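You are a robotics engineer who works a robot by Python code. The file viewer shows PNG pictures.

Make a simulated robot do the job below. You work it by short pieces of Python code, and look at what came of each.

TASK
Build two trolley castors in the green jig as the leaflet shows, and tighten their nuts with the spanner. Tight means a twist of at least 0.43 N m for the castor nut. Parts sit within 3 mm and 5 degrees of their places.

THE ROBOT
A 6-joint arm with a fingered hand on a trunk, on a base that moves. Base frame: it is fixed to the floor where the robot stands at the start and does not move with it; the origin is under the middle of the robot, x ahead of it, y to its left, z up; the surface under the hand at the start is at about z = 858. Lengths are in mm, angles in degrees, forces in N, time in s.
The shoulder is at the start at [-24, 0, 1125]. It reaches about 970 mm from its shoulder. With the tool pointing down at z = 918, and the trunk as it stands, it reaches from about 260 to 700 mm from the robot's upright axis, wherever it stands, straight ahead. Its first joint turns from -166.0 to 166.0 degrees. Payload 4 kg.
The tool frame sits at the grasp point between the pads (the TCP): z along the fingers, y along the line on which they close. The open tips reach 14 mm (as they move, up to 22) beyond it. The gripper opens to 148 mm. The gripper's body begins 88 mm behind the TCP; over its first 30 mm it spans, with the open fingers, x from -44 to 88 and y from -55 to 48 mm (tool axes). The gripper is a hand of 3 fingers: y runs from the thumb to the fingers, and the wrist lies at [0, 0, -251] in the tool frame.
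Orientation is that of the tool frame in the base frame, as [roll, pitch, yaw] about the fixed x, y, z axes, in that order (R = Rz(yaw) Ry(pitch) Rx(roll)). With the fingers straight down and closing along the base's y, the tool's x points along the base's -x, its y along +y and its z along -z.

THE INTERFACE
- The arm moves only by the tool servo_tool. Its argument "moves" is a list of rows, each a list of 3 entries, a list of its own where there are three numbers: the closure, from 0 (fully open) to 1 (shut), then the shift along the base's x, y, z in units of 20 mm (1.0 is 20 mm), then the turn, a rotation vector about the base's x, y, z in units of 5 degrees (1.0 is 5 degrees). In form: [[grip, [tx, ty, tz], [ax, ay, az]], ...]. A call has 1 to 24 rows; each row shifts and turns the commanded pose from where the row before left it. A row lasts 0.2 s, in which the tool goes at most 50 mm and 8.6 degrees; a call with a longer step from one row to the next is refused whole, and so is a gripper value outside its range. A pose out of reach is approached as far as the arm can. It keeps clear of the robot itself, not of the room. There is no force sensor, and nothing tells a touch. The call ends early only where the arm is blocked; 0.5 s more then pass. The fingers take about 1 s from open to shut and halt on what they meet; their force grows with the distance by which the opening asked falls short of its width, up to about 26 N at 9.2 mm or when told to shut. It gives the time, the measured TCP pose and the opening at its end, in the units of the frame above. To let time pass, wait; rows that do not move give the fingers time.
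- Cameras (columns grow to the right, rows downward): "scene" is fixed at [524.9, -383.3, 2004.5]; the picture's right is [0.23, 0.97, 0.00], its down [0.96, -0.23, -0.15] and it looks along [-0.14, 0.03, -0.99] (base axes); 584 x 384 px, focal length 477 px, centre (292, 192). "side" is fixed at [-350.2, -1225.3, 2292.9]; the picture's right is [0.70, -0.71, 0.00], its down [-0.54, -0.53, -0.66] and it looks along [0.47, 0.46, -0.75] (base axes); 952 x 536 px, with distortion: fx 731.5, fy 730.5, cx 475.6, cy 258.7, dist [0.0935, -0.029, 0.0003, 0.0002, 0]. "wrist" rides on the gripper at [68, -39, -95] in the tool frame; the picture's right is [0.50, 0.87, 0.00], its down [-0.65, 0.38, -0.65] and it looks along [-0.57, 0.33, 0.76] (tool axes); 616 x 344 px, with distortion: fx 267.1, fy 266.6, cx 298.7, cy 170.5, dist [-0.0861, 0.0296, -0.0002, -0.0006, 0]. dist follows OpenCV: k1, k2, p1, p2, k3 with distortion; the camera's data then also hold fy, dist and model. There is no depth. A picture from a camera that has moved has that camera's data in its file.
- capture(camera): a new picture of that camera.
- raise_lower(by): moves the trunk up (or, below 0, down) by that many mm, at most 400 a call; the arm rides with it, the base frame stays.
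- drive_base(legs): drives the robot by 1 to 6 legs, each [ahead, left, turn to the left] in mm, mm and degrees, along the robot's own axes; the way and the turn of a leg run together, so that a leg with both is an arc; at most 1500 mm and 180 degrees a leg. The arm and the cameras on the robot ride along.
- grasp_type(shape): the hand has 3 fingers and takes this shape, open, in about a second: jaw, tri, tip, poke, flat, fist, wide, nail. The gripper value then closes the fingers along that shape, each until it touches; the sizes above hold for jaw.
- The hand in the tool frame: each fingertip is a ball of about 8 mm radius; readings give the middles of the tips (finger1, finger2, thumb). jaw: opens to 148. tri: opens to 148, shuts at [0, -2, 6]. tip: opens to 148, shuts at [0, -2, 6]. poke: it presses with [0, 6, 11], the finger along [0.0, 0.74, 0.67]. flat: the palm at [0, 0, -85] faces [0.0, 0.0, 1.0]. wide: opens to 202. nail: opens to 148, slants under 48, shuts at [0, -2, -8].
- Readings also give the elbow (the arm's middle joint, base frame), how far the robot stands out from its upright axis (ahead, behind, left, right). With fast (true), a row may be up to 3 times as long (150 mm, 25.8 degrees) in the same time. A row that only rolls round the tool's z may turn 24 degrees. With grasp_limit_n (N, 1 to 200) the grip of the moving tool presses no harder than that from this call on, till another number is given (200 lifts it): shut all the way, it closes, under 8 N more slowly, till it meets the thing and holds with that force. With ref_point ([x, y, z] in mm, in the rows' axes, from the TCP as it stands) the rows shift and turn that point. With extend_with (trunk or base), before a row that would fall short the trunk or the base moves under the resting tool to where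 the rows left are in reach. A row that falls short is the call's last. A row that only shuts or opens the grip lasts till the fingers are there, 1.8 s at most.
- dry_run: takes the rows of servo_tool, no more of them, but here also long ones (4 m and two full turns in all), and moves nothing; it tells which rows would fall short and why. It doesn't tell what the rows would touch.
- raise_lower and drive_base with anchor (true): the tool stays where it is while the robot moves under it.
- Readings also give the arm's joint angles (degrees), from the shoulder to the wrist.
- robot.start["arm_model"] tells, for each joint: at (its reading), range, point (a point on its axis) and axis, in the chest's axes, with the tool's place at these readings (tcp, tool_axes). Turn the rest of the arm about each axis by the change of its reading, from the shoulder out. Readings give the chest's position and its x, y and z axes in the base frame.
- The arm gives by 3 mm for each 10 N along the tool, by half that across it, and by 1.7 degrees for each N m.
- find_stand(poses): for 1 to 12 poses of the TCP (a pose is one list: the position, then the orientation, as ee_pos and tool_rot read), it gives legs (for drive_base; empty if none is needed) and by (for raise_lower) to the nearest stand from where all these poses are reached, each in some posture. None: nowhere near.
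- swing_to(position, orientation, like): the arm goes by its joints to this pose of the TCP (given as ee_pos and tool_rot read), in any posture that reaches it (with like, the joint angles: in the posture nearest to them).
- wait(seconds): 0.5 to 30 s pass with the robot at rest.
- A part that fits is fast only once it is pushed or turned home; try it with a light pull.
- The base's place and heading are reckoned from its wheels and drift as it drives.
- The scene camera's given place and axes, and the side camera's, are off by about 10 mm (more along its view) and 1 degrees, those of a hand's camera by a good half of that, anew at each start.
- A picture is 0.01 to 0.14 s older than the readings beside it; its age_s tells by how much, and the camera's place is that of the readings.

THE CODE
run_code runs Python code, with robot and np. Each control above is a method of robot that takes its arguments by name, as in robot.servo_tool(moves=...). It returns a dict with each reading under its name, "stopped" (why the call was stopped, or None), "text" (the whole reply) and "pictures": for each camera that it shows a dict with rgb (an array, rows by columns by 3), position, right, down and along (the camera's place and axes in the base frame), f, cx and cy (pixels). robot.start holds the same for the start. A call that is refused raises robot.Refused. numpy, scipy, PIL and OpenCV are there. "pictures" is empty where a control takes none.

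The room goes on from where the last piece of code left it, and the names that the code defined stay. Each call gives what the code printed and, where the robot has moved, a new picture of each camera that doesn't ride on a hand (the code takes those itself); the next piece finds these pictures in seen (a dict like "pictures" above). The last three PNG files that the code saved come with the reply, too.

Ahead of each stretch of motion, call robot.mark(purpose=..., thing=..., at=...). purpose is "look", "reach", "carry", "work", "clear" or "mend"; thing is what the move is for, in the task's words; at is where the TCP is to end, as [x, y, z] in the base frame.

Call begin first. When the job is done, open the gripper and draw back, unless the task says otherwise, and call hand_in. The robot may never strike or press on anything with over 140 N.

Request:
begin()

```text
The code runs in /workdir/runs/start0.
time: 0.0
ee_pos: [413.8, -132.3, 1187.5]
tool_rot: [-179.9, 0.0, 180.0]
width: 148.0
shape: jaw
fingertips: [[71.1, 41.0, 6.7], [-70.1, 41.0, 6.2], [0.5, -81.3, 5.3]]
joint angles: [18.5, 4.5, 0.0, 92.2, 2.5, 76.1, -108.9]
elbow: [89.6, -19.2, 1483.2]
trunk travel left (down, up): [-275.0, 42.0]
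robot x, y, heading: [1.4, 0.7, -0.1]
stands out: [497.0, 278.0, 355.0, 260.0]
chest position: [-54.2, -0.8, 1128.9]
chest axes: [[0.9912, 0.0, -0.1322], [0.0, 1.0, 0.0], [0.1322, 0.0, 0.9912]]
at 0 s; pictures: scene, side
```

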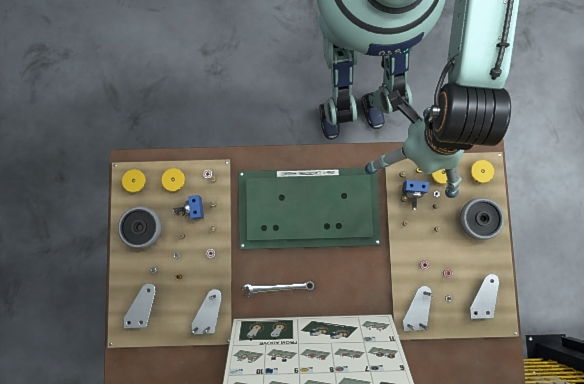

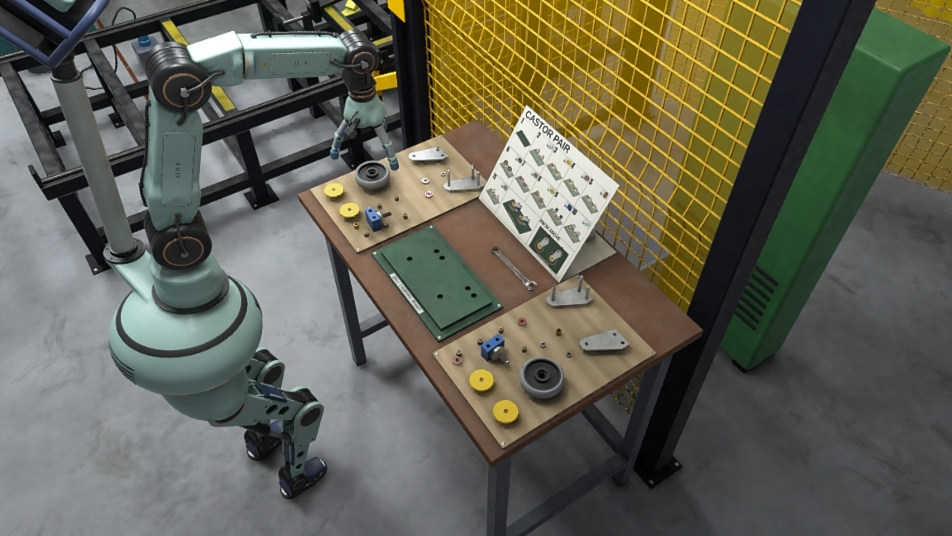

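```python
import cv2, numpy as np
from PIL import Image
print(robot.start.keys())
print(robot.start['arm_model'])
print(robot.start['text'])
def save(name,rgb,s=1,crop=None):
    a=rgb
    if crop: a=a[crop[1]:crop[3],crop[0]:crop[2]]
    if s!=1: a=cv2.resize(a,None,fx=s,fy=s,interpolation=cv2.INTER_CUBIC)
    Image.fromarray(a).save(name)
w=robot.capture(camera='wrist')
print(w.keys()); 
p=w['pictures']['wrist']; print({k:v for k,v in p.items() if k!='rgb'})
save('w.png',p['rgb'],2)
P=robot.start['pictures']
for k in P: print({kk:v for kk,v in P[k].items() if kk!='rgb'})
save('sc.png',P['scene']['rgb'],4,(90,130,540,384))
save('sd.png',P['side']['rgb'],6,(470,95,630,290))
```

```text
dict_keys(['stopped', 'text', 'time', 'ee_pos', 'tool_rot', 'width', 'shape', 'fingertips', 'joint angles', 'elbow', 'trunk travel left (down, up)', 'robot x, y, heading', 'stands out', 'chest position', 'chest axes', 'pictures', 'arm_model'])
{'at': [18.46, 4.52, 0.0, 92.19, 2.48, 76.07, -108.9], 'range': [[-164.0, 164.0], [-84.0, 118.0], [0.0, 0.0], [2.0, 147.0], [-164.0, 164.0], [-115.0, 115.0], [-172.0, 172.0]], 'point': [[30.0, 0.0, -167.5], [30.0, 0.0, 0.0], [38.4, -2.8, 112.0], [93.9, -21.3, 370.2], [202.3, -57.5, 395.1], [423.7, -131.4, 367.7], [433.0, -131.4, 298.3]], 'axis': [[0.0, 0.0, -1.0], [0.3166, 0.9486, 0.0], [0.0, 0.0, 0.0], [0.3166, 0.9486, 0.0], [0.9421, -0.3144, -0.1168], [0.3211, 0.9461, 0.043], [0.1327, 0.0, -0.9912]], 'slides': [False, False, False, False, False, False, False], 'tcp': [457.0, -131.4, 119.2], 'tool_axes': [[-0.9912, 0.0, -0.1327], [0.0, 1.0, 0.0], [0.1327, 0.0, -0.9912]]}
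time: 0.0
ee_pos: [413.8, -132.3, 1187.5]
tool_rot: [-179.9, 0.0, 180.0]
width: 148.0
shape: jaw
fingertips: [[71.1, 41.0, 6.7], [-70.1, 41.0, 6.2], [0.5, -81.3, 5.3]]
joint angles: [18.5, 4.5, 0.0, 92.2, 2.5, 76.1, -108.9]
elbow: [89.6, -19.2, 1483.2]
trunk travel left (down, up): [-275.0, 42.0]
robot x, y, heading: [1.4, 0.7, -0.1]
stands out: [497.0, 278.0, 355.0, 260.0]
chest position: [-54.2, -0.8, 1128.9]
chest axes: [[0.9912, 0.0, -0.1322], [0.0, 1.0, 0.0], [0.1322, 0.0, 0.9912]]
dict_keys(['stopped', 'text', 'taken', 'pictures'])
{'position': array([ 347.5, -168.7, 1281.7]), 'right': array([-0.5002,  0.8659, -0.0011]), 'down': array([0.6546, 0.379 , 0.6541]), 'along': array([ 0.5668,  0.3264, -0.7565]), 'f': 267.1, 'cx': 298.7, 'cy': 170.5, 'fy': 266.6, 'dist': array([-0.0861,  0.0296, -0.0002, -0.0006,  0.    ]), 'model': 'radial', 'age_s': 0.036}
{'position': array([ 524.9, -383.3, 2004.5]), 'right': array([0.2291, 0.9734, 0.    ]), 'down': array([ 0.963 , -0.2266, -0.1457]), 'along': array([-0.1418,  0.0334, -0.9893]), 'f': 476.9, 'cx': 292.0, 'cy': 192.0, 'age_s': 0.061}
{'position': array([ 347.5, -168.7, 1281.7]), 'right': array([-0.5002,  0.8659, -0.0011]), 'down': array([0.6546, 0.379 , 0.6541]), 'along': array([ 0.5668,  0.3264, -0.7565]), 'f': 267.1, 'cx': 298.7, 'cy': 170.5, 'fy': 266.6, 'dist': array([-0.0861,  0.0296, -0.0002, -0.0006,  0.    ]), 'model': 'radial', 'age_s': 0.036}
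{'position': array([ -350.2, -1225.3,  2292.9]), 'right': array([ 0.7011, -0.7131,  0.    ]), 'down': array([-0.5357, -0.5267, -0.66  ]), 'along': array([ 0.4706,  0.4627, -0.7513]), 'f': 731.5, 'cx': 475.6, 'cy': 258.7, 'fy': 730.5, 'dist': array([ 0.0935, -0.029 ,  0.0003,  0.0002,  0.    ]), 'model': 'radial', 'age_s': 0.074}
at 0 s; pictures: w.png, sc.png, sd.png
```

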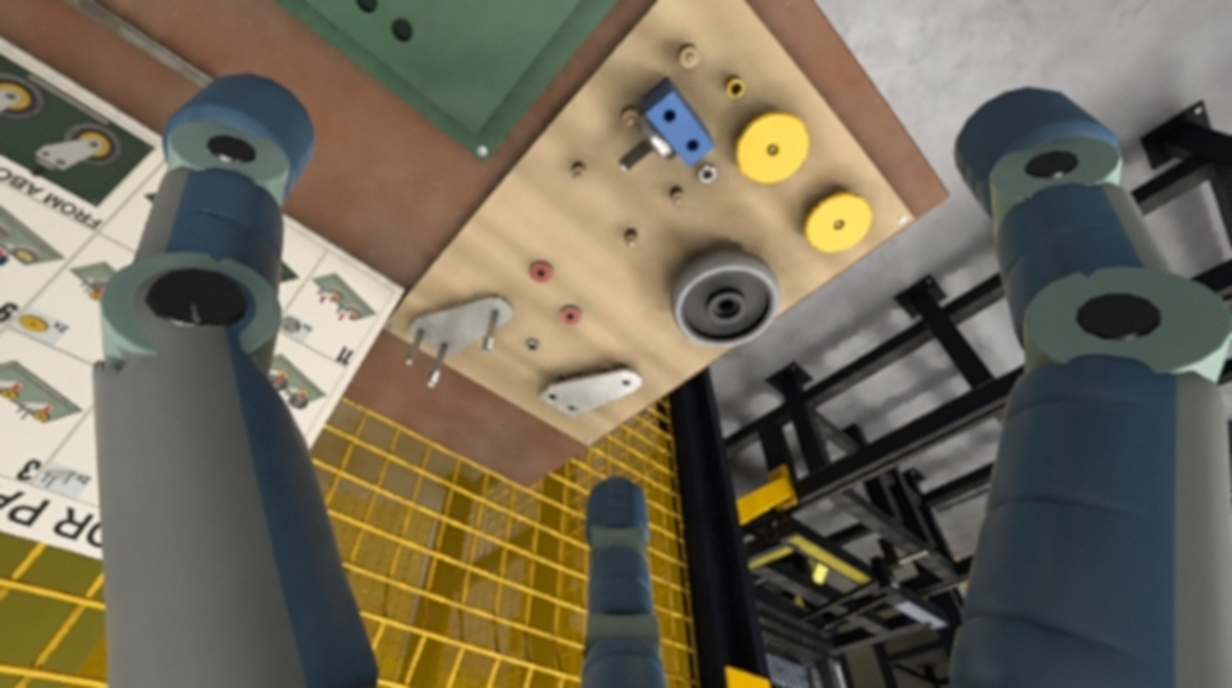

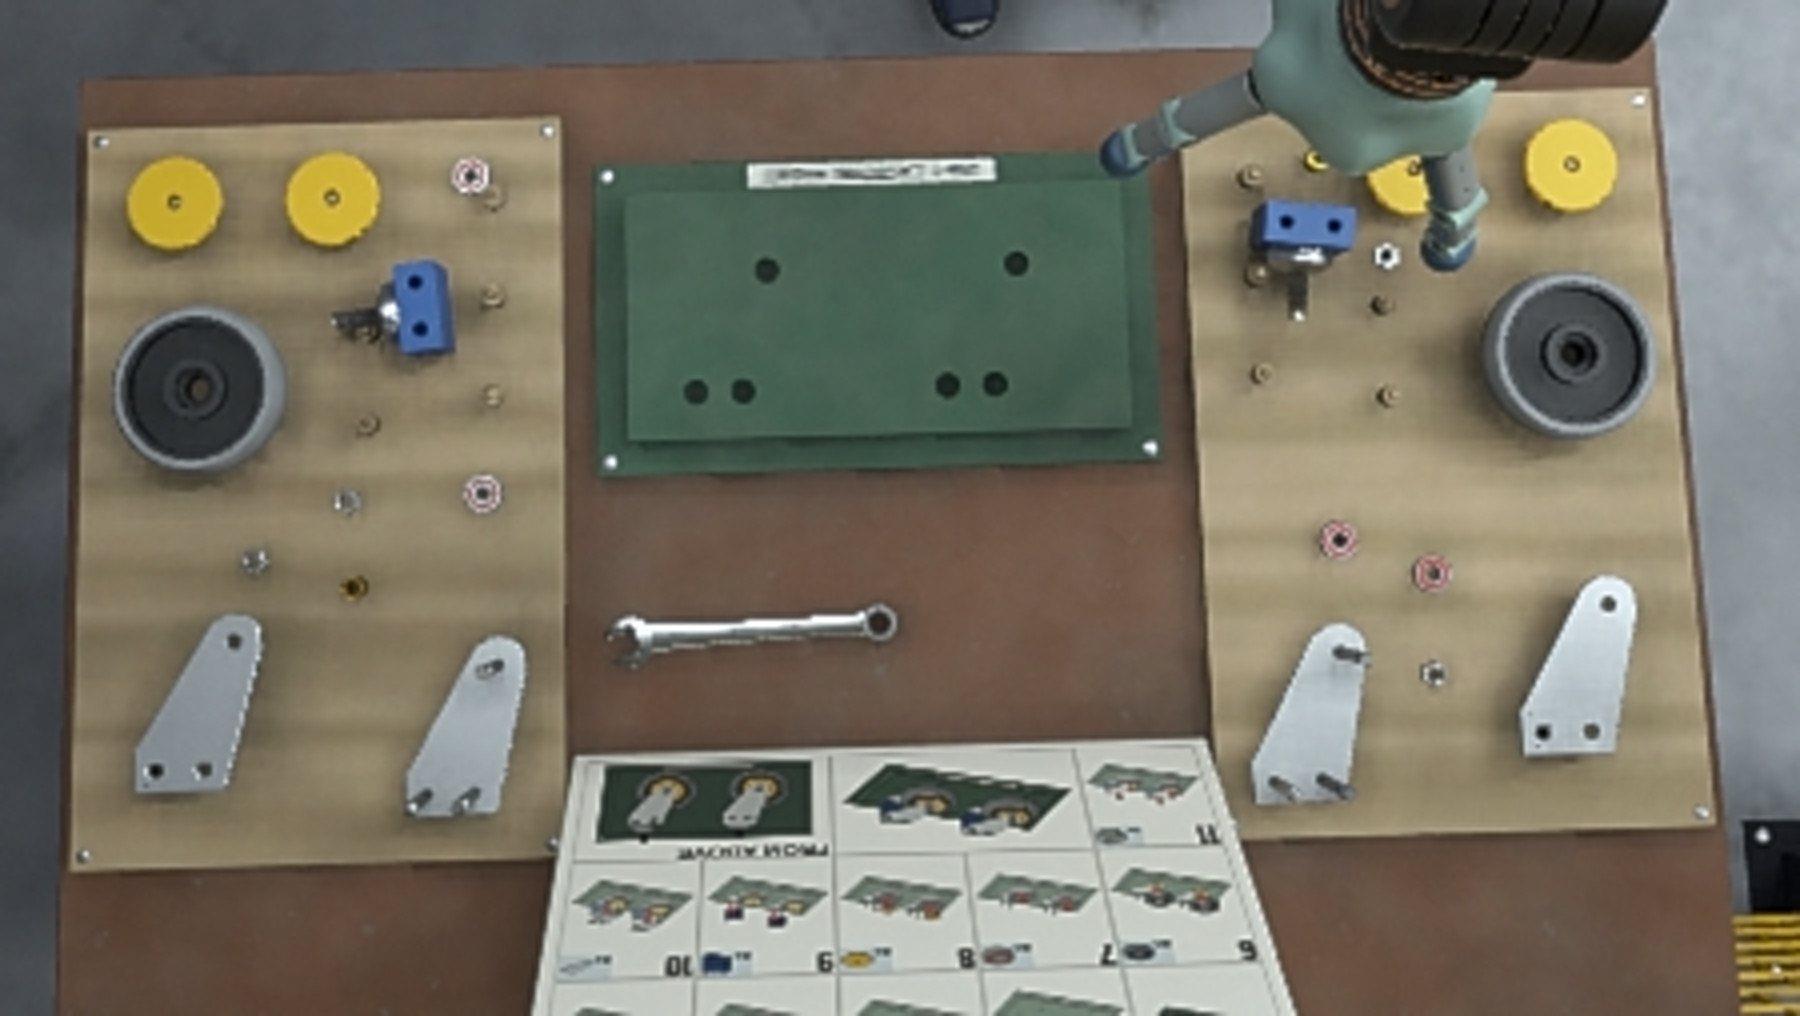

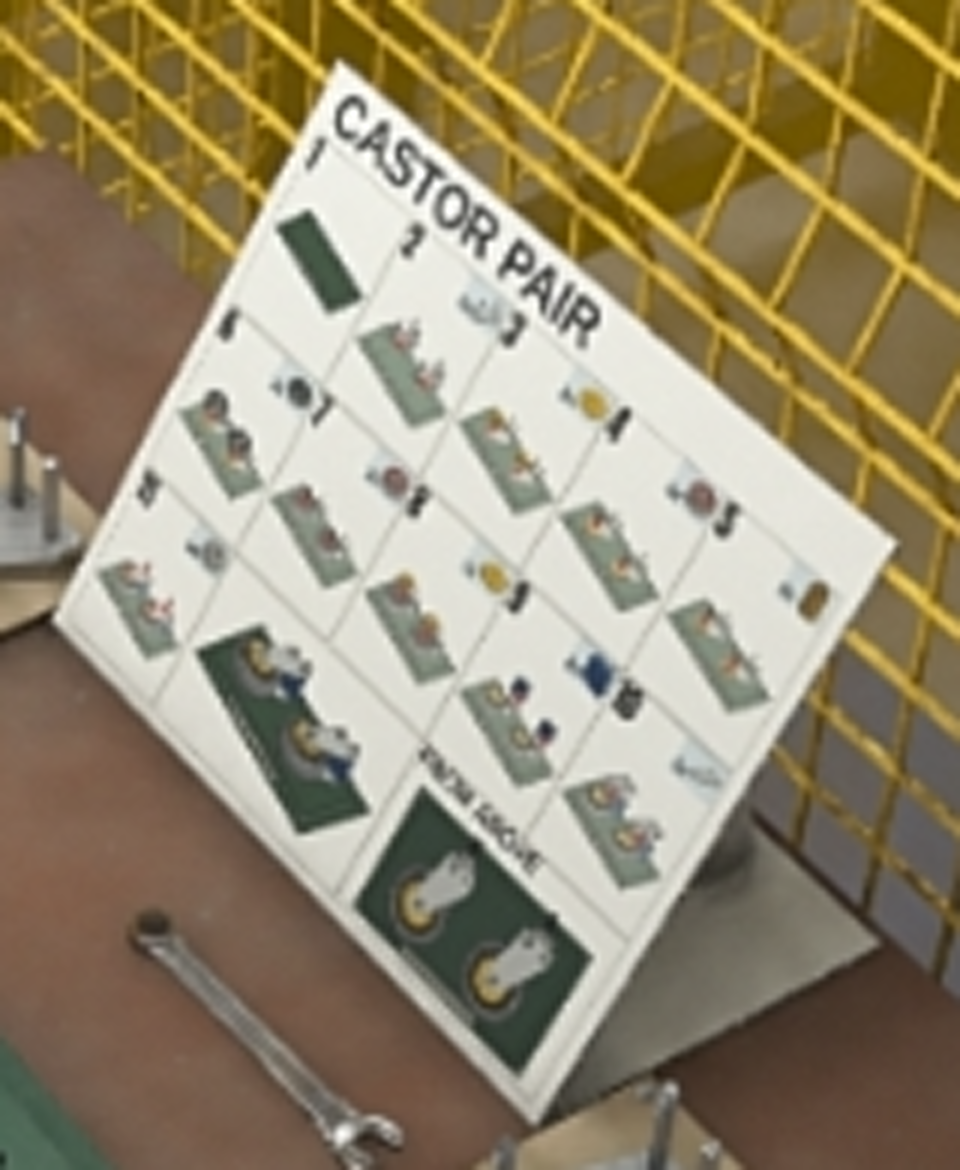

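```python
from scipy.spatial.transform import Rotation as Rot
def camK(p):
    K=np.array([[p['f'],0,p['cx']],[0,p.get('fy',p['f']),p['cy']],[0,0,1.]])
    d=np.array(p.get('dist',np.zeros(5)),float)
    R=np.array([p['right'],p['down'],p['along']],float)
    u,s,vt=np.linalg.svd(R); R=u@vt
    return K,d,R,np.array(p['position'],float)
def proj(p,X):
    K,d,R,C=camK(p); X=np.asarray(X,float); sh=X.shape[:-1]
    Y=(X.reshape(-1,3)-C)@R.T
    x=Y[:,0]/Y[:,2]; y=Y[:,1]/Y[:,2]; r2=x*x+y*y
    k=1+d[0]*r2+d[1]*r2*r2+d[4]*r2**3
    xd=x*k+2*d[2]*x*y+d[3]*(r2+2*x*x); yd=y*k+d[2]*(r2+2*y*y)+2*d[3]*x*y
    o=np.stack([K[0,0]*xd+K[0,2],K[1,1]*yd+K[1,2]],-1)
    o[Y[:,2]<=0]=-1e4
    return o.reshape(sh+(2,))
def ray(p,uv):
    K,d,R,C=camK(p)
    n=cv2.undistortPointsIter(np.array(uv,float).reshape(-1,1,2),K,d,None,None,(3,50,1e-9)).reshape(-1,2)
    v=np.c_[n,np.ones(len(n))]@R
    return C,v/np.linalg.norm(v,axis=1,keepdims=True)
def onz(p,uv,z):
    C,v=ray(p,uv); t=(z-C[2])/v[:,2]
    o=C+v*t[:,None]
    return o[0] if np.ndim(uv)==1 else o
def tri(obs):
    A=np.zeros((3,3));b=np.zeros(3)
    for p,uv in obs:
        C,v=ray(p,uv);v=v[0];M=np.eye(3)-np.outer(v,v);A+=M;b+=M@C
    X=np.linalg.solve(A,b)
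    return X,[np.round(proj(p,X)-uv,1) for p,uv in obs]
def rect(p,O,ex,ey,w,h,s):
    # O top-left 3d, ex,ey unit dirs; w,h mm; s px/mm
    u,v=np.meshgrid(np.arange(int(w*s))/s,np.arange(int(h*s))/s)
    X=np.array(O,float)+u[...,None]*np.array(ex)+v[...,None]*np.array(ey)
    m=proj(p,X).astype(np.float32)
    return cv2.remap(p['rgb'],m[...,0],m[...,1],cv2.INTER_CUBIC)
S0=P['scene'];D0=P['side'];W0=p
def scp(x,y): return [90+(x+.5)/4-.5,130+(y+.5)/4-.5]
pts=dict(jigTL=(607,177),jigBL=(611,462),jigBR=(1150,447),h1=(767,270),h2=(696,391),h3=(742,391),h4=(1016,263),h5=(947,385),h6=(995,384),
 spo=(628,640),spr=(879,622),lfL=(575,756),lfR=(1204,739),y1=(175,202),y2=(333,197),y4=(1571,164),whR=(197,389),whL=(1574,353),
 plR=(488,667),plL=(1345,654),cpR=(234,641),cpL=(1608,603),tbl1=(82,80),tbl2=(1655,40))
for k,v in pts.items(): print(k,np.round(onz(S0,scp(*v),860),1))
save('sd2.png',D0['rgb'],4,(290,110,710,470))
a=[robot.capture(camera='scene')['pictures']['scene']['rgb'].astype(float) for i in range(3)]
print(np.abs(a[0]-a[1]).mean(),np.abs(a[0]-S0['rgb']).mean())
```

```text
jigTL [ 289.  -454.6  860. ]
jigBL [ 458.5 -489.3  860. ]
jigBR [ 523.5 -174.   860. ]
h1 [ 367.2 -372.6  860. ]
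h2 [ 428.8 -430.6  860. ]
h3 [ 435.1 -403.7  860. ]
h4 [ 397.5 -224.8  860. ]
h5 [ 459.8 -283.2  860. ]
h6 [ 465.8 -255.   860. ]
spo [ 562.5 -501.9  860. ]
spr [ 586.3 -355.6  860. ]
lfL [ 620.3 -546.3  860. ]
lfR [ 695.1 -186.5  860. ]
y1 [ 243.9 -713.9  860. ]
y2 [ 262.9 -619.7  860. ]
y4 [416.  119.9 860. ]
whR [ 359.  -721.8  860. ]
whL [527.5  88.6 860. ]
plR [ 558.9 -585.3  860. ]
plL [667.  -93.2 860. ]
cpR [ 510.  -727.8  860. ]
cpL [674.1  65.9 860. ]
tbl1 [ 156.  -755.7  860. ]
tbl2 [353.2 192.5 860. ]
0.7983153182077626 0.8007054437785388
at 0 s; pictures: sd2.png
```

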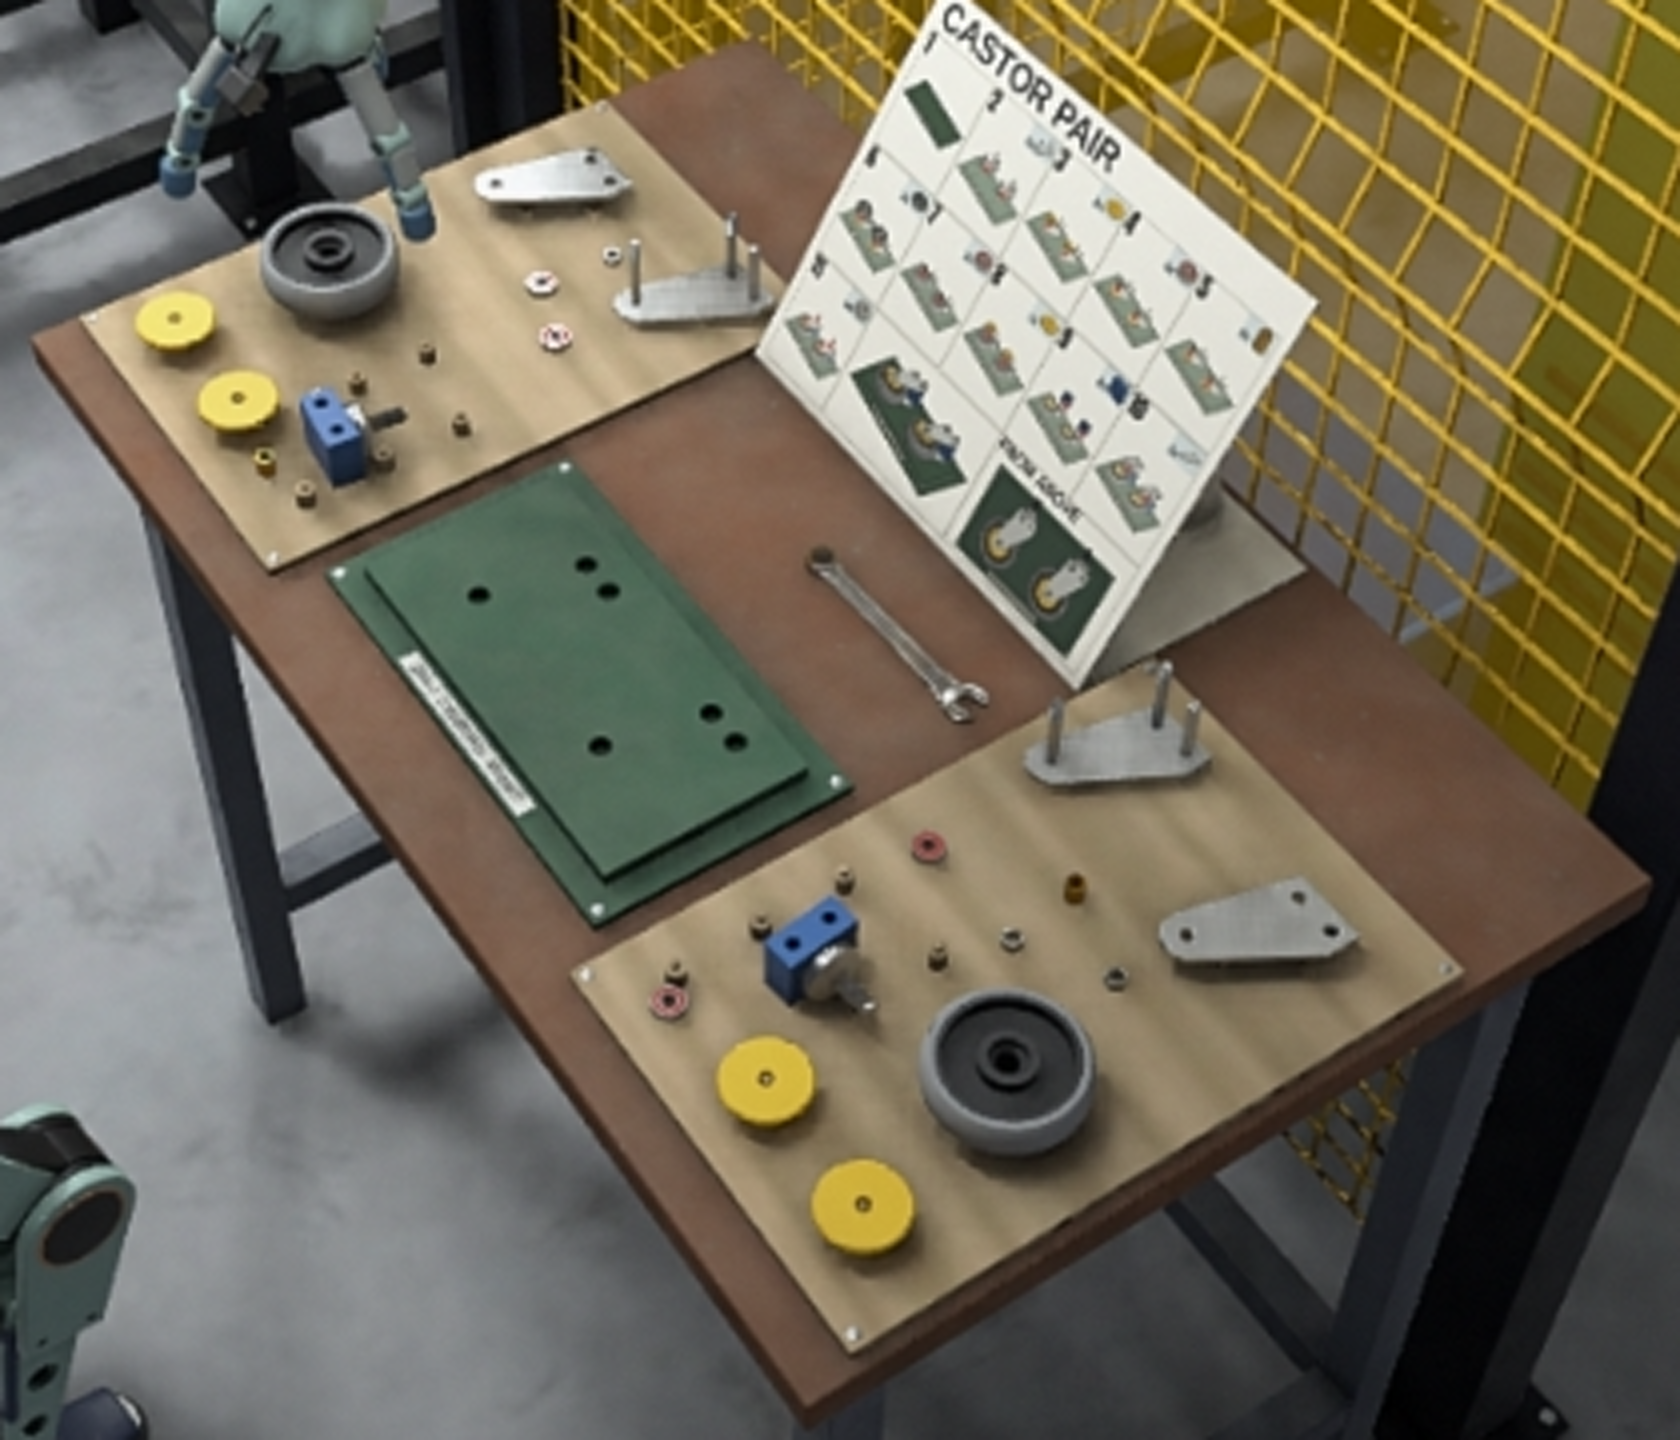

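```python
def sdp(x,y): return [290+(x+.5)/4-.5,110+(y+.5)/4-.5]
pairs=dict(lfL=((575,756),(1077,690)),lfR=((1204,739),(757,353)),jigTL=((607,177),(597,909)),jigBL=((611,462),(835,780)),jigBR=((1150,447),(565,467)),
h1=((767,270),(600,745)),h2=((696,391),(735,741)),h3=((742,391),(710,712)),h4=((1016,263),(479,594)),h5=((947,385),(608,591)),h6=((995,384),(586,565)),
y1=((175,202),(863,1204)),y2=((333,197),(766,1078)),y4=((1571,164),(175,318)),whR=((197,389),(1007,1060)),whL=((1574,353),(328,249)),
cpR=((234,641),(1186,934)),cpL=((1608,603),(496,183)),spr=((879,622),(822,556)),
tr1=((100,142),(852,1334)),tr2=((547,131),(585,973)),tr3=((83,856),(1446,968)),tr4=((1639,100),(93,317)),tr5=((1701,812),(603,110)))
for k,(a,b) in pairs.items():
    X,e=tri([(S0,scp(*a)),(D0,sdp(*b))]); print(k,X.round(1),e)
from scipy.optimize import least_squares
A=tri([(S0,scp(575,756)),(D0,sdp(1077,690))])[0];B=tri([(S0,scp(1204,739)),(D0,sdp(757,353))])[0]
ex=(A-B)/np.linalg.norm(A-B);n=np.cross([0,0,1],ex)
def f(q):
    up=n*np.sin(q[0])+np.array([0,0,1])*np.cos(q[0])
    return np.r_[proj(D0,A+up*q[1])-sdp(1319,302),proj(D0,B+up*q[1])-[470+338/6,95+60/6]]
r=least_squares(f,[.5,300]);print(np.degrees(r.x[0]),r.x[1],r.fun,np.linalg.norm(A-B),n)
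up=n*np.sin(r.x[0])+np.array([0,0,1])*np.cos(r.x[0]);LH=r.x[1];LW=np.linalg.norm(A-B)
LO=B+up*LH;Lex=ex;Ley=-up
print(LO,LO+Lex*LW)
save('l1.png',rect(D0,LO,Lex,Ley,LW,LH,4));save('l2.png',rect(S0,LO,Lex,Ley,LW,LH,4))
```

```text
lfL [ 624.5 -549.8  872.2] [array([-1.7,  2.8]), array([-2.9,  0.3])]
lfR [ 698.2 -195.6  877. ] [array([-2. ,  3.1]), array([-3. , -0.1])]
jigTL [ 297.1 -458.4  877.3] [array([-1.6,  2.3]), array([-2.8, -0.2])]
jigBL [ 464.2 -492.8  877.1] [array([-1.7,  2.5]), array([-2.8,  0. ])]
jigBR [ 528.4 -183.5  881. ] [array([-1.8,  2.6]), array([-2.8, -0.4])]
h1 [ 376.1 -378.1  890.5] [array([-1.7,  2.5]), array([-2.9, -0.3])]
h2 [ 436.1 -434.6  889.7] [array([-1.7,  2.5]), array([-2.9, -0.1])]
h3 [ 441.9 -408.   889.9] [array([-1.6,  2.3]), array([-2.7, -0.1])]
h4 [ 406.  -234.9  892.7] [array([-1.8,  2.5]), array([-2.8, -0.5])]
h5 [ 466.2 -291.1  890.9] [array([-1.7,  2.5]), array([-2.7, -0.3])]
h6 [ 472.2 -263.9  890. ] [array([-1.8,  2.6]), array([-2.8, -0.3])]
y1 [ 256.7 -709.   893.7] [array([-1.7,  2.3]), array([-3.1,  0. ])]
y2 [ 275.6 -617.5  895. ] [array([-1.7,  2.4]), array([-3.1, -0.1])]
y4 [424.5  93.8 905.1] [array([-2.1,  2.3]), array([-2.5, -0.9])]
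whR [ 370.4 -711.4  910. ] [array([-1.6,  2.2]), array([-2.8,  0.2])]
whL [531.6  56.3 923.2] [array([-2.1,  2.5]), array([-2.5, -0.8])]
cpR [ 515.  -722.7  893. ] [array([-1.7,  2.5]), array([-2.8,  0.4])]
cpL [673.   41.7 904.9] [array([-2.1,  2.7]), array([-2.7, -0.6])]
spr [ 590.3 -361.5  879.9] [array([-1.7,  2.7]), array([-2.8, -0. ])]
tr1 [ 205.2 -750.9  875.8] [array([-1.4,  1.9]), array([-2.7,  0. ])]
tr2 [ 261.2 -487.1  878.4] [array([-1.4,  2.1]), array([-2.6, -0.2])]
tr3 [ 614.2 -836.3  871.7] [array([-1.9,  2.7]), array([-3. ,  0.6])]
tr4 [395.  151.4 888.1] [array([-2.2,  2.4]), array([-2.6, -1.1])]
tr5 [801.5  67.9 881.6] [array([-2.3,  3.2]), array([-3. , -0.5])]
32.51312744878533 295.1091568237373 [-0.40692691  0.31422687  0.44013819 -0.36643964] 361.84144107186904 [ 0.97897816 -0.20352185  0.        ]
[ 853.47260867 -227.87873177 1125.89805003] [ 779.82997092 -582.11360062 1121.03512166]
at 0 s; pictures: l1.png, l2.png
```

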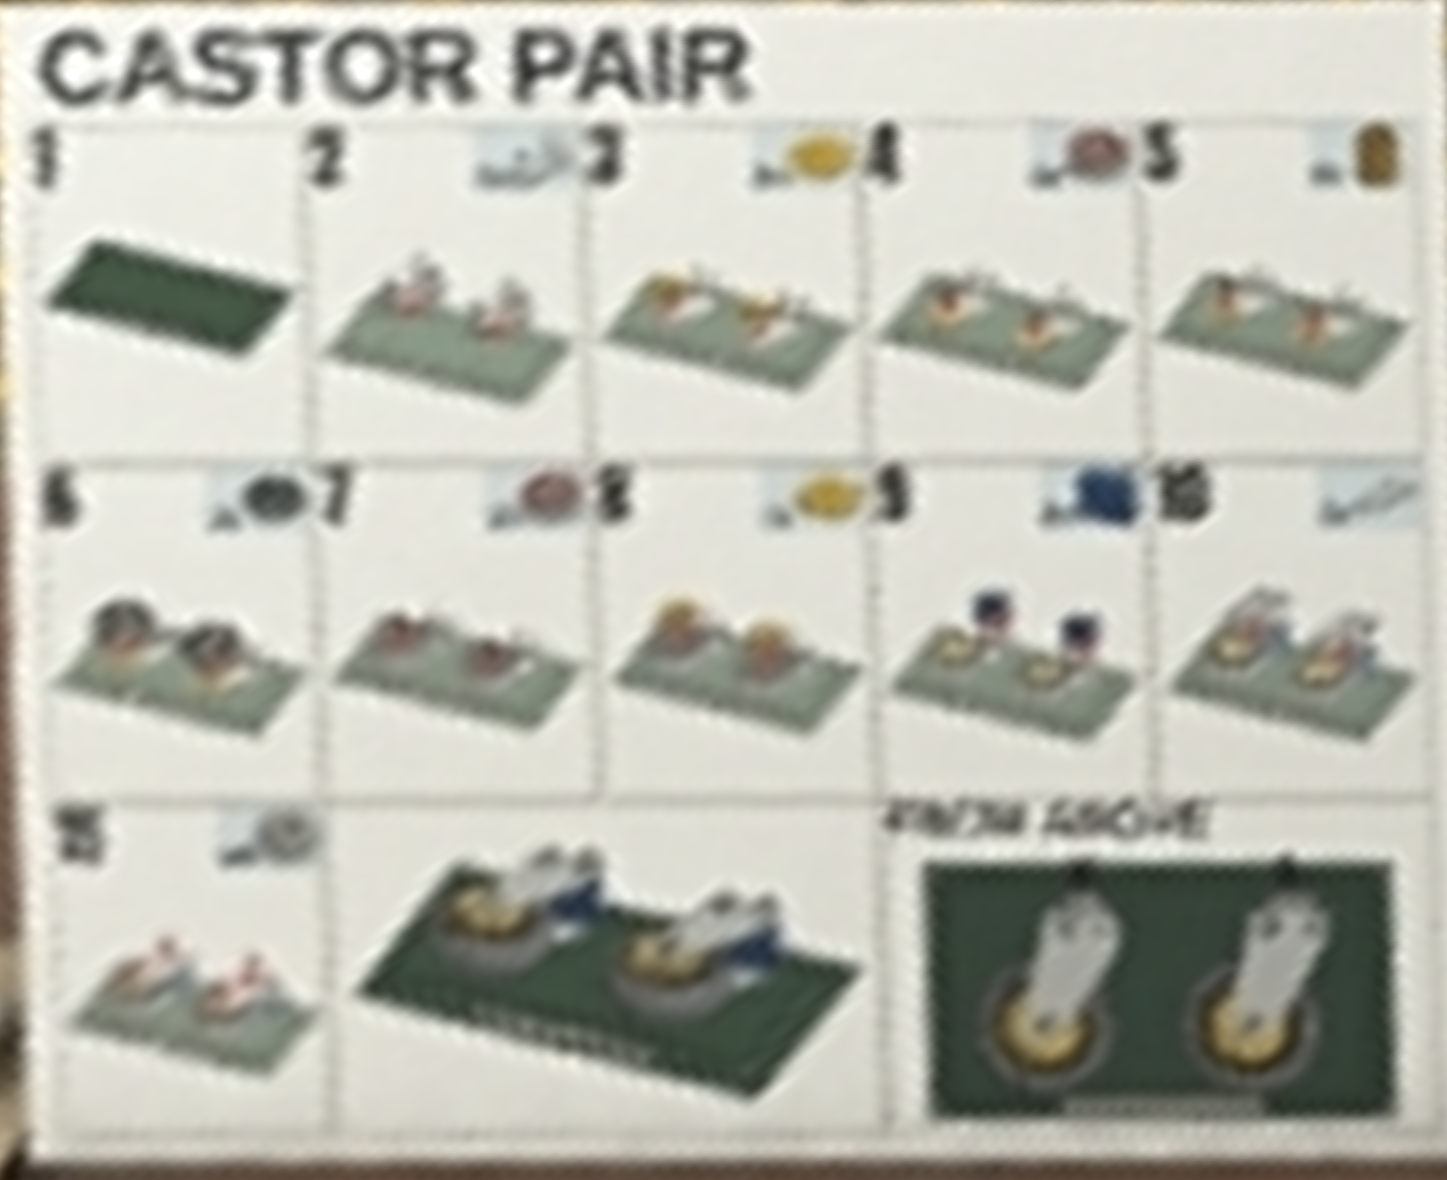

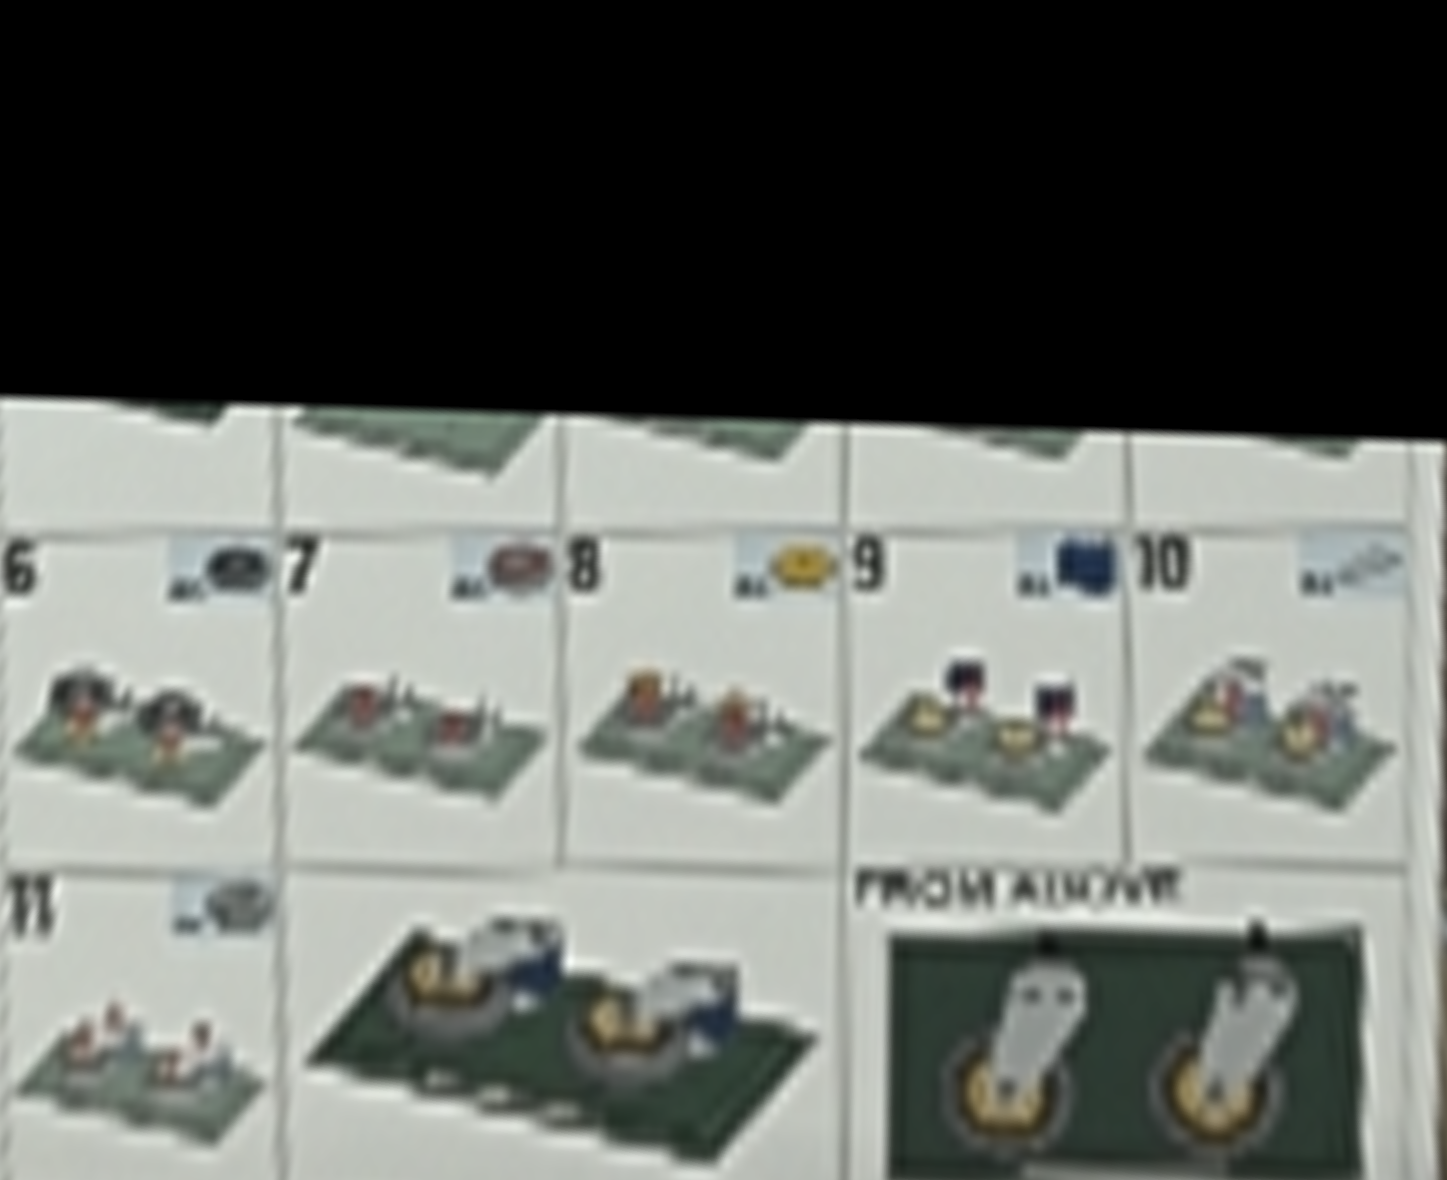

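```python
th=np.radians(-11.75);U=np.array([np.cos(th),np.sin(th),0]);V=np.array([-np.sin(th),np.cos(th),0])
T={}
for k,(a,b) in pairs.items():
    z={'y':878,'w':897,'c':880}.get(k[0],865)
    X=onz(S0,scp(*a),z);T[k]=X;print(k,X.round(0),round(X@U),round(X@V))
def pose(u,v,z,yaw=168): return list((u*U+v*V+[0,0,z]).round(1))+[180,0,yaw]
allp=[pose(690,-600,890),pose(690,195,890),pose(705,-460,890),pose(705,30,890),pose(385,-640,890),pose(385,195,890),pose(480,-290,890),pose(480,-140,1000),pose(690,-600,980),pose(690,195,980)]
print(robot.find_stand(poses=allp)['text'])
print(robot.find_stand(poses=allp[2:8])['text'])
for q in allp[:6]:
    d=(np.array(q[:3])-robot.start['ee_pos'])/20
    print(q,robot.dry_run(moves=[[0,list(d),[0,0,0]]])['text'])
```

```text
lfL [ 620. -546.  865.] 718 -408
lfR [ 694. -187.  865.] 718 -42
jigTL [ 290. -454.  865.] 377 -386
jigBL [ 459. -489.  865.] 549 -385
jigBR [ 524. -175.  865.] 548 -65
h1 [ 368. -373.  865.] 436 -290
h2 [ 429. -430.  865.] 508 -334
h3 [ 435. -404.  865.] 509 -307
h4 [ 398. -225.  865.] 436 -140
h5 [ 460. -284.  865.] 508 -184
h6 [ 466. -256.  865.] 508 -155
y1 [ 248. -709.  878.] 387 -643
y2 [ 267. -616.  878.] 387 -549
y4 [418. 112. 878.] 386 195
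whR [ 364. -711.  897.] 501 -622
whL [527.  73. 897.] 501 179
cpR [ 510. -722.  880.] 647 -603
cpL [672.  58. 880.] 646 194
spr [ 586. -356.  865.] 646 -229
tr1 [ 198. -750.  865.] 347 -694
tr2 [ 254. -484.  865.] 347 -422
tr3 [ 610. -834.  865.] 767 -692
tr4 [388. 170. 865.] 345 245
tr5 [800.  82. 865.] 767 243
legs: [[225.0, -225.0, 0.0]]
by: -100.0
legs: [[150.0, -225.0, 0.0]]
by: 0.0
[np.float64(553.4), np.float64(-727.9), np.float64(890.0), 180, 0, 168] would fall short: row 1 (row 1: the arm is stretched; short by 278.0 mm and 0.0 degrees; no clear posture reaches the last pose from here; it does with the base 212.0 mm ahead and -212.0 to the left; with extend_with the robot looks for a place from which the rows are in reach)
fingertips at the last pose, as now bent (base frame): [[483.0, -686.0, 884.0], [625.0, -686.0, 884.0], [554.0, -809.0, 884.0]]
[np.float64(715.3), np.float64(50.4), np.float64(890.0), 180, 0, 168] would fall short: row 1 (row 1: the arm is stretched; short by 26.0 mm and 0.0 degrees; no clear posture reaches the last pose from here; it does with the base 100.0 mm ahead and 0.0 to the left; it does with the tool turned by [21.0, -21.0, 0.0] degrees about the base axes; with extend_with the robot looks for a place from which the rows are in reach)
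fingertips at the last pose, as now bent (base frame): [[645.0, 92.0, 884.0], [787.0, 92.0, 884.0], [716.0, -31.0, 884.0]]
[np.float64(596.6), np.float64(-593.9), np.float64(890.0), 180, 0, 168] would fall short: row 1 (row 1: the arm is stretched; short by 189.0 mm and 0.0 degrees; no clear posture reaches the last pose from here; it does with the base 141.0 mm ahead and -141.0 to the left; with extend_with the robot looks for a place from which the rows are in reach)
fingertips at the last pose, as now bent (base frame): [[526.0, -552.0, 884.0], [668.0, -552.0, 884.0], [597.0, -675.0, 884.0]]
[np.float64(696.3), np.float64(-114.2), np.float64(890.0), 180, 0, 168] would fall short: row 1 (row 1: the arm is stretched; short by 9.0 mm and 0.0 degrees; no clear posture reaches the last pose from here; it does with the base 100.0 mm ahead and 0.0 to the left; it does with the tool turned by [0.0, -15.0, 0.0] degrees about the base axes; with extend_with the robot looks for a place from which the rows are in reach)
fingertips at the last pose, as now bent (base frame): [[626.0, -72.0, 884.0], [768.0, -72.0, 884.0], [697.0, -195.0, 884.0]]
[np.float64(246.6), np.float64(-705.0), np.float64(890.0), 180, 0, 168] would fall short: row 1 (row 1: the arm is stretched; short by 45.0 mm and 0.0 degrees; no clear posture reaches the last pose from here; it does with the base 0.0 mm ahead and -100.0 to the left; it does with the tool turned by [-30.0, 0.0, 0.0] degrees about the base axes; with extend_with the robot looks for a place from which the rows are in reach)
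fingertips at the last pose, as now bent (base frame): [[176.0, -663.0, 884.0], [318.0, -663.0, 884.0], [247.0, -786.0, 884.0]]
[np.float64(416.6), np.float64(112.5), np.float64(890.0), 180, 0, 168] every row is in reach
fingertips at the last pose, as now bent (base frame): [[346.0, 154.0, 884.0], [488.0, 154.0, 884.0], [417.0, 31.0, 884.0]]
at 0 s; pictures: scene, side
```

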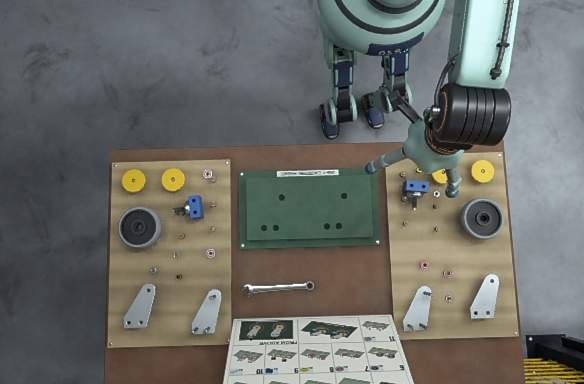

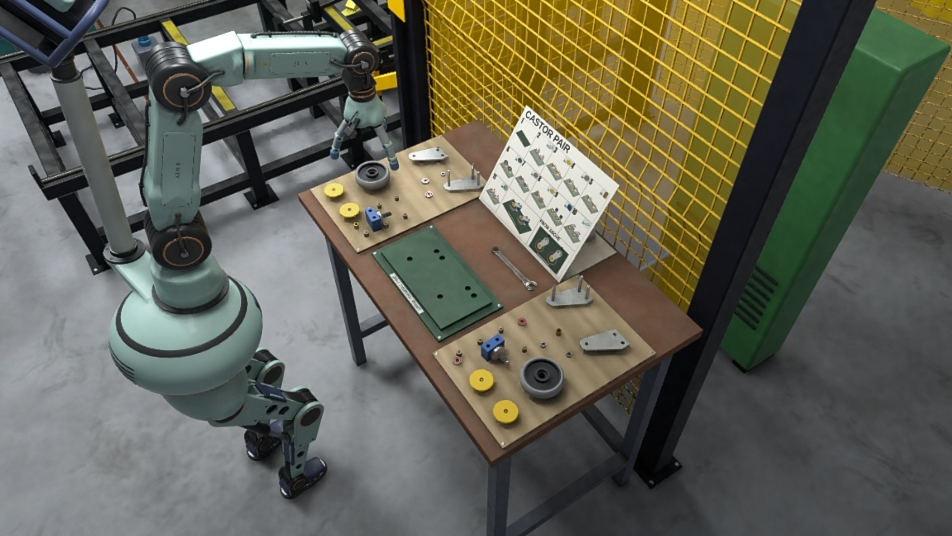

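```python
img=cv2.resize(D0['rgb'],None,fx=2,fy=2,interpolation=cv2.INTER_CUBIC)
img2=cv2.resize(S0['rgb'],None,fx=3,fy=3,interpolation=cv2.INTER_CUBIC)
for z in range(0,1200,100):
    x=-54+(z-1129)*0.133*(z>500)-83*(z<=500)*0
    for im,pp,s in((img,D0,2),(img2,S0,3)):
        c=proj(pp,[0,0,z])*s; cv2.circle(im,tuple(int(v) for v in c),3,(255,0,0),-1); cv2.putText(im,str(z),tuple(int(v) for v in c),0,.5,(255,255,0),1)
a=np.linspace(0,2*np.pi,60)
for im,pp,s in((img,D0,2),(img2,S0,3)):
    c=proj(pp,np.c_[-80+165*np.cos(a),165*np.sin(a),a*0+860])*s; cv2.polylines(im,[c.astype(np.int32)],True,(255,0,255),1)
save('a.png',img[:,:1100]);save('b.png',img2[:600,700:])
for z in (700,800,860,950): print(z,onz(S0,[385,57],z),onz(S0,[319,0],z),onz(S0,[444,0],z))
print(onz(S0,[331,138],0),onz(S0,[375,128],0))
print(tri([(S0,[343,108]),(D0,[313,410])]))
```

```text
700 [ 16.14201301  12.10081805 700.        ] [-199.14927717 -131.35885905  700.        ] [-114.99071044  226.26658288  700.        ]
800 [ 55.14224198 -18.20970844 800.        ] [-143.64530805 -150.67209332  800.        ] [-65.93814544 179.53859646 800.        ]
860 [ 78.54237937 -36.39602433 860.        ] [-110.34292658 -162.26003387  860.        ] [-36.50660644 151.50180461 860.        ]
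950 [113.64258545 -63.67549817 950.        ] [ -60.38935437 -179.64194471  950.        ] [  7.64070207 109.44661683 950.        ]
[ 46.60630731 -97.60147903   0.        ] [47.045786   98.75477294  0.        ]
(array([  71.26613045, -114.92985116,  416.39395352]), [array([-5.4,  6.8]), array([-10. ,  -2.7])])
at 0 s; pictures: a.png, b.png
```

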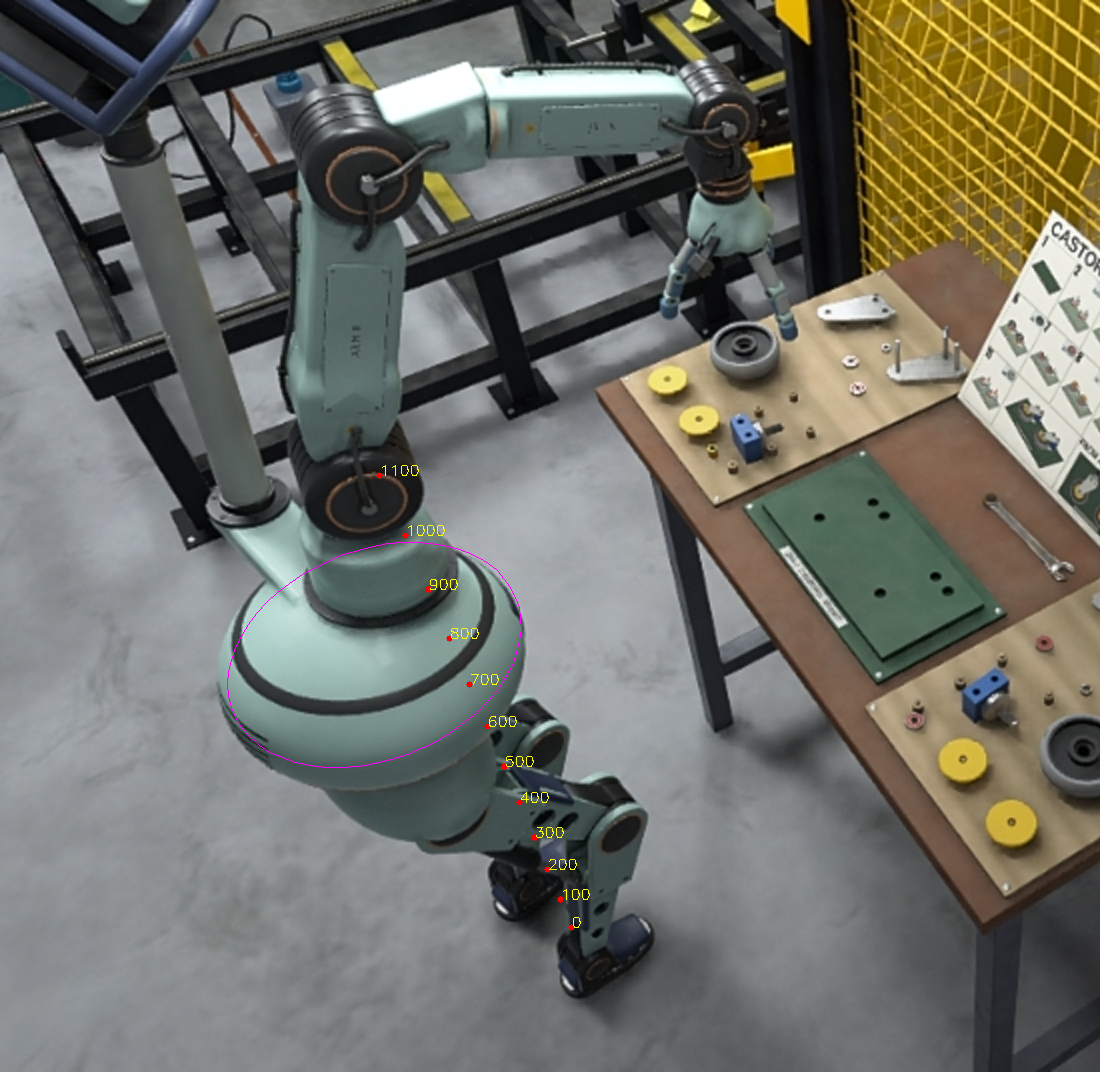

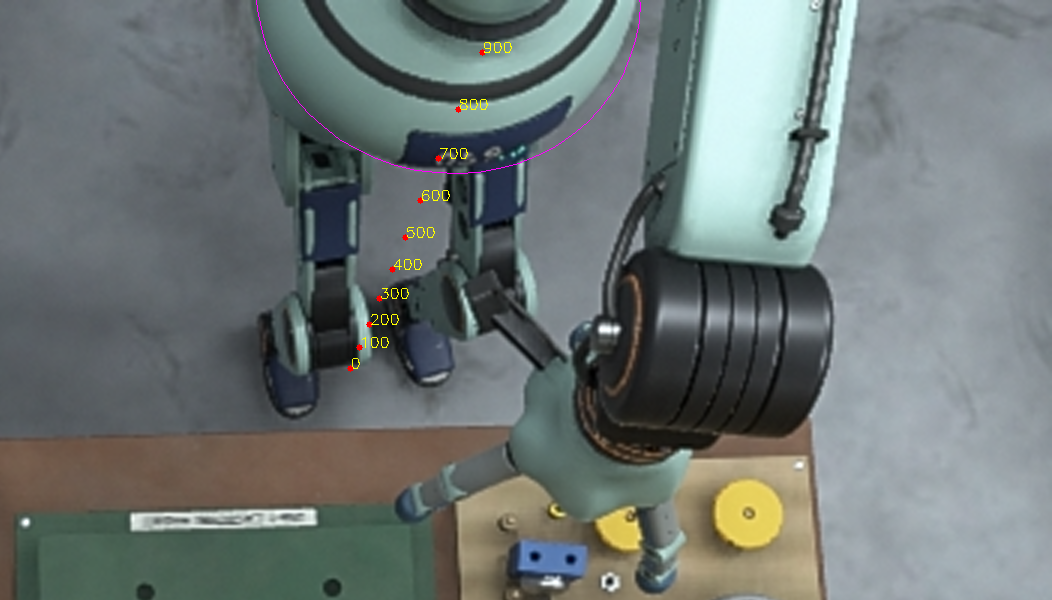

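```python
import pickle,time
def cap(cam,n=4):
    ps=[robot.capture(camera=cam)['pictures'][cam] for i in range(n)]
    q=dict(ps[-1]); q['rgb']=np.mean([x['rgb'].astype(np.float32) for x in ps],0).round().astype(np.uint8)
    return q
S0=cap('scene',8);D0=cap('side',8);W0=cap('wrist',4)
def show(r,keys=('stopped','time','ee_pos','tool_rot','width','joint angles')):
    print({k:(np.round(r[k],2).tolist() if isinstance(r[k],(list,np.ndarray,tuple)) else r[k]) for k in keys})
robot.mark(purpose='reach',thing='stand before the jig and fork plates',at=[472,-453,1187])
r=robot.drive_base(legs=[[117,-228,-11.75]])
print(r['text']);last=r
W1=cap('wrist');W1['r']=r
save('w.png',W1['rgb'],2)
```

```text
time: 3.0
ee_pos: [470.4, -451.5, 1187.5]
tool_rot: [180.0, -0.1, 168.1]
width: 148.0
shape: jaw
fingertips: [[71.1, 41.0, 6.7], [-70.1, 41.0, 6.2], [0.5, -81.3, 5.3]]
joint angles: [18.5, 4.5, 0.0, 92.2, 2.5, 76.1, -108.9]
elbow: [172.1, -275.5, 1483.0]
trunk travel left (down, up): [-275.0, 42.0]
robot x, y, heading: [92.6, -237.3, -11.7]
stands out: [497.0, 278.0, 354.0, 260.0]
chest position: [40.0, -225.9, 1130.0]
chest axes: [[0.97, -0.2037, -0.1323], [0.2055, 0.9787, 0.0002], [0.1295, -0.0274, 0.9912]]
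at 3 s; pictures: scene, side, w.png
```

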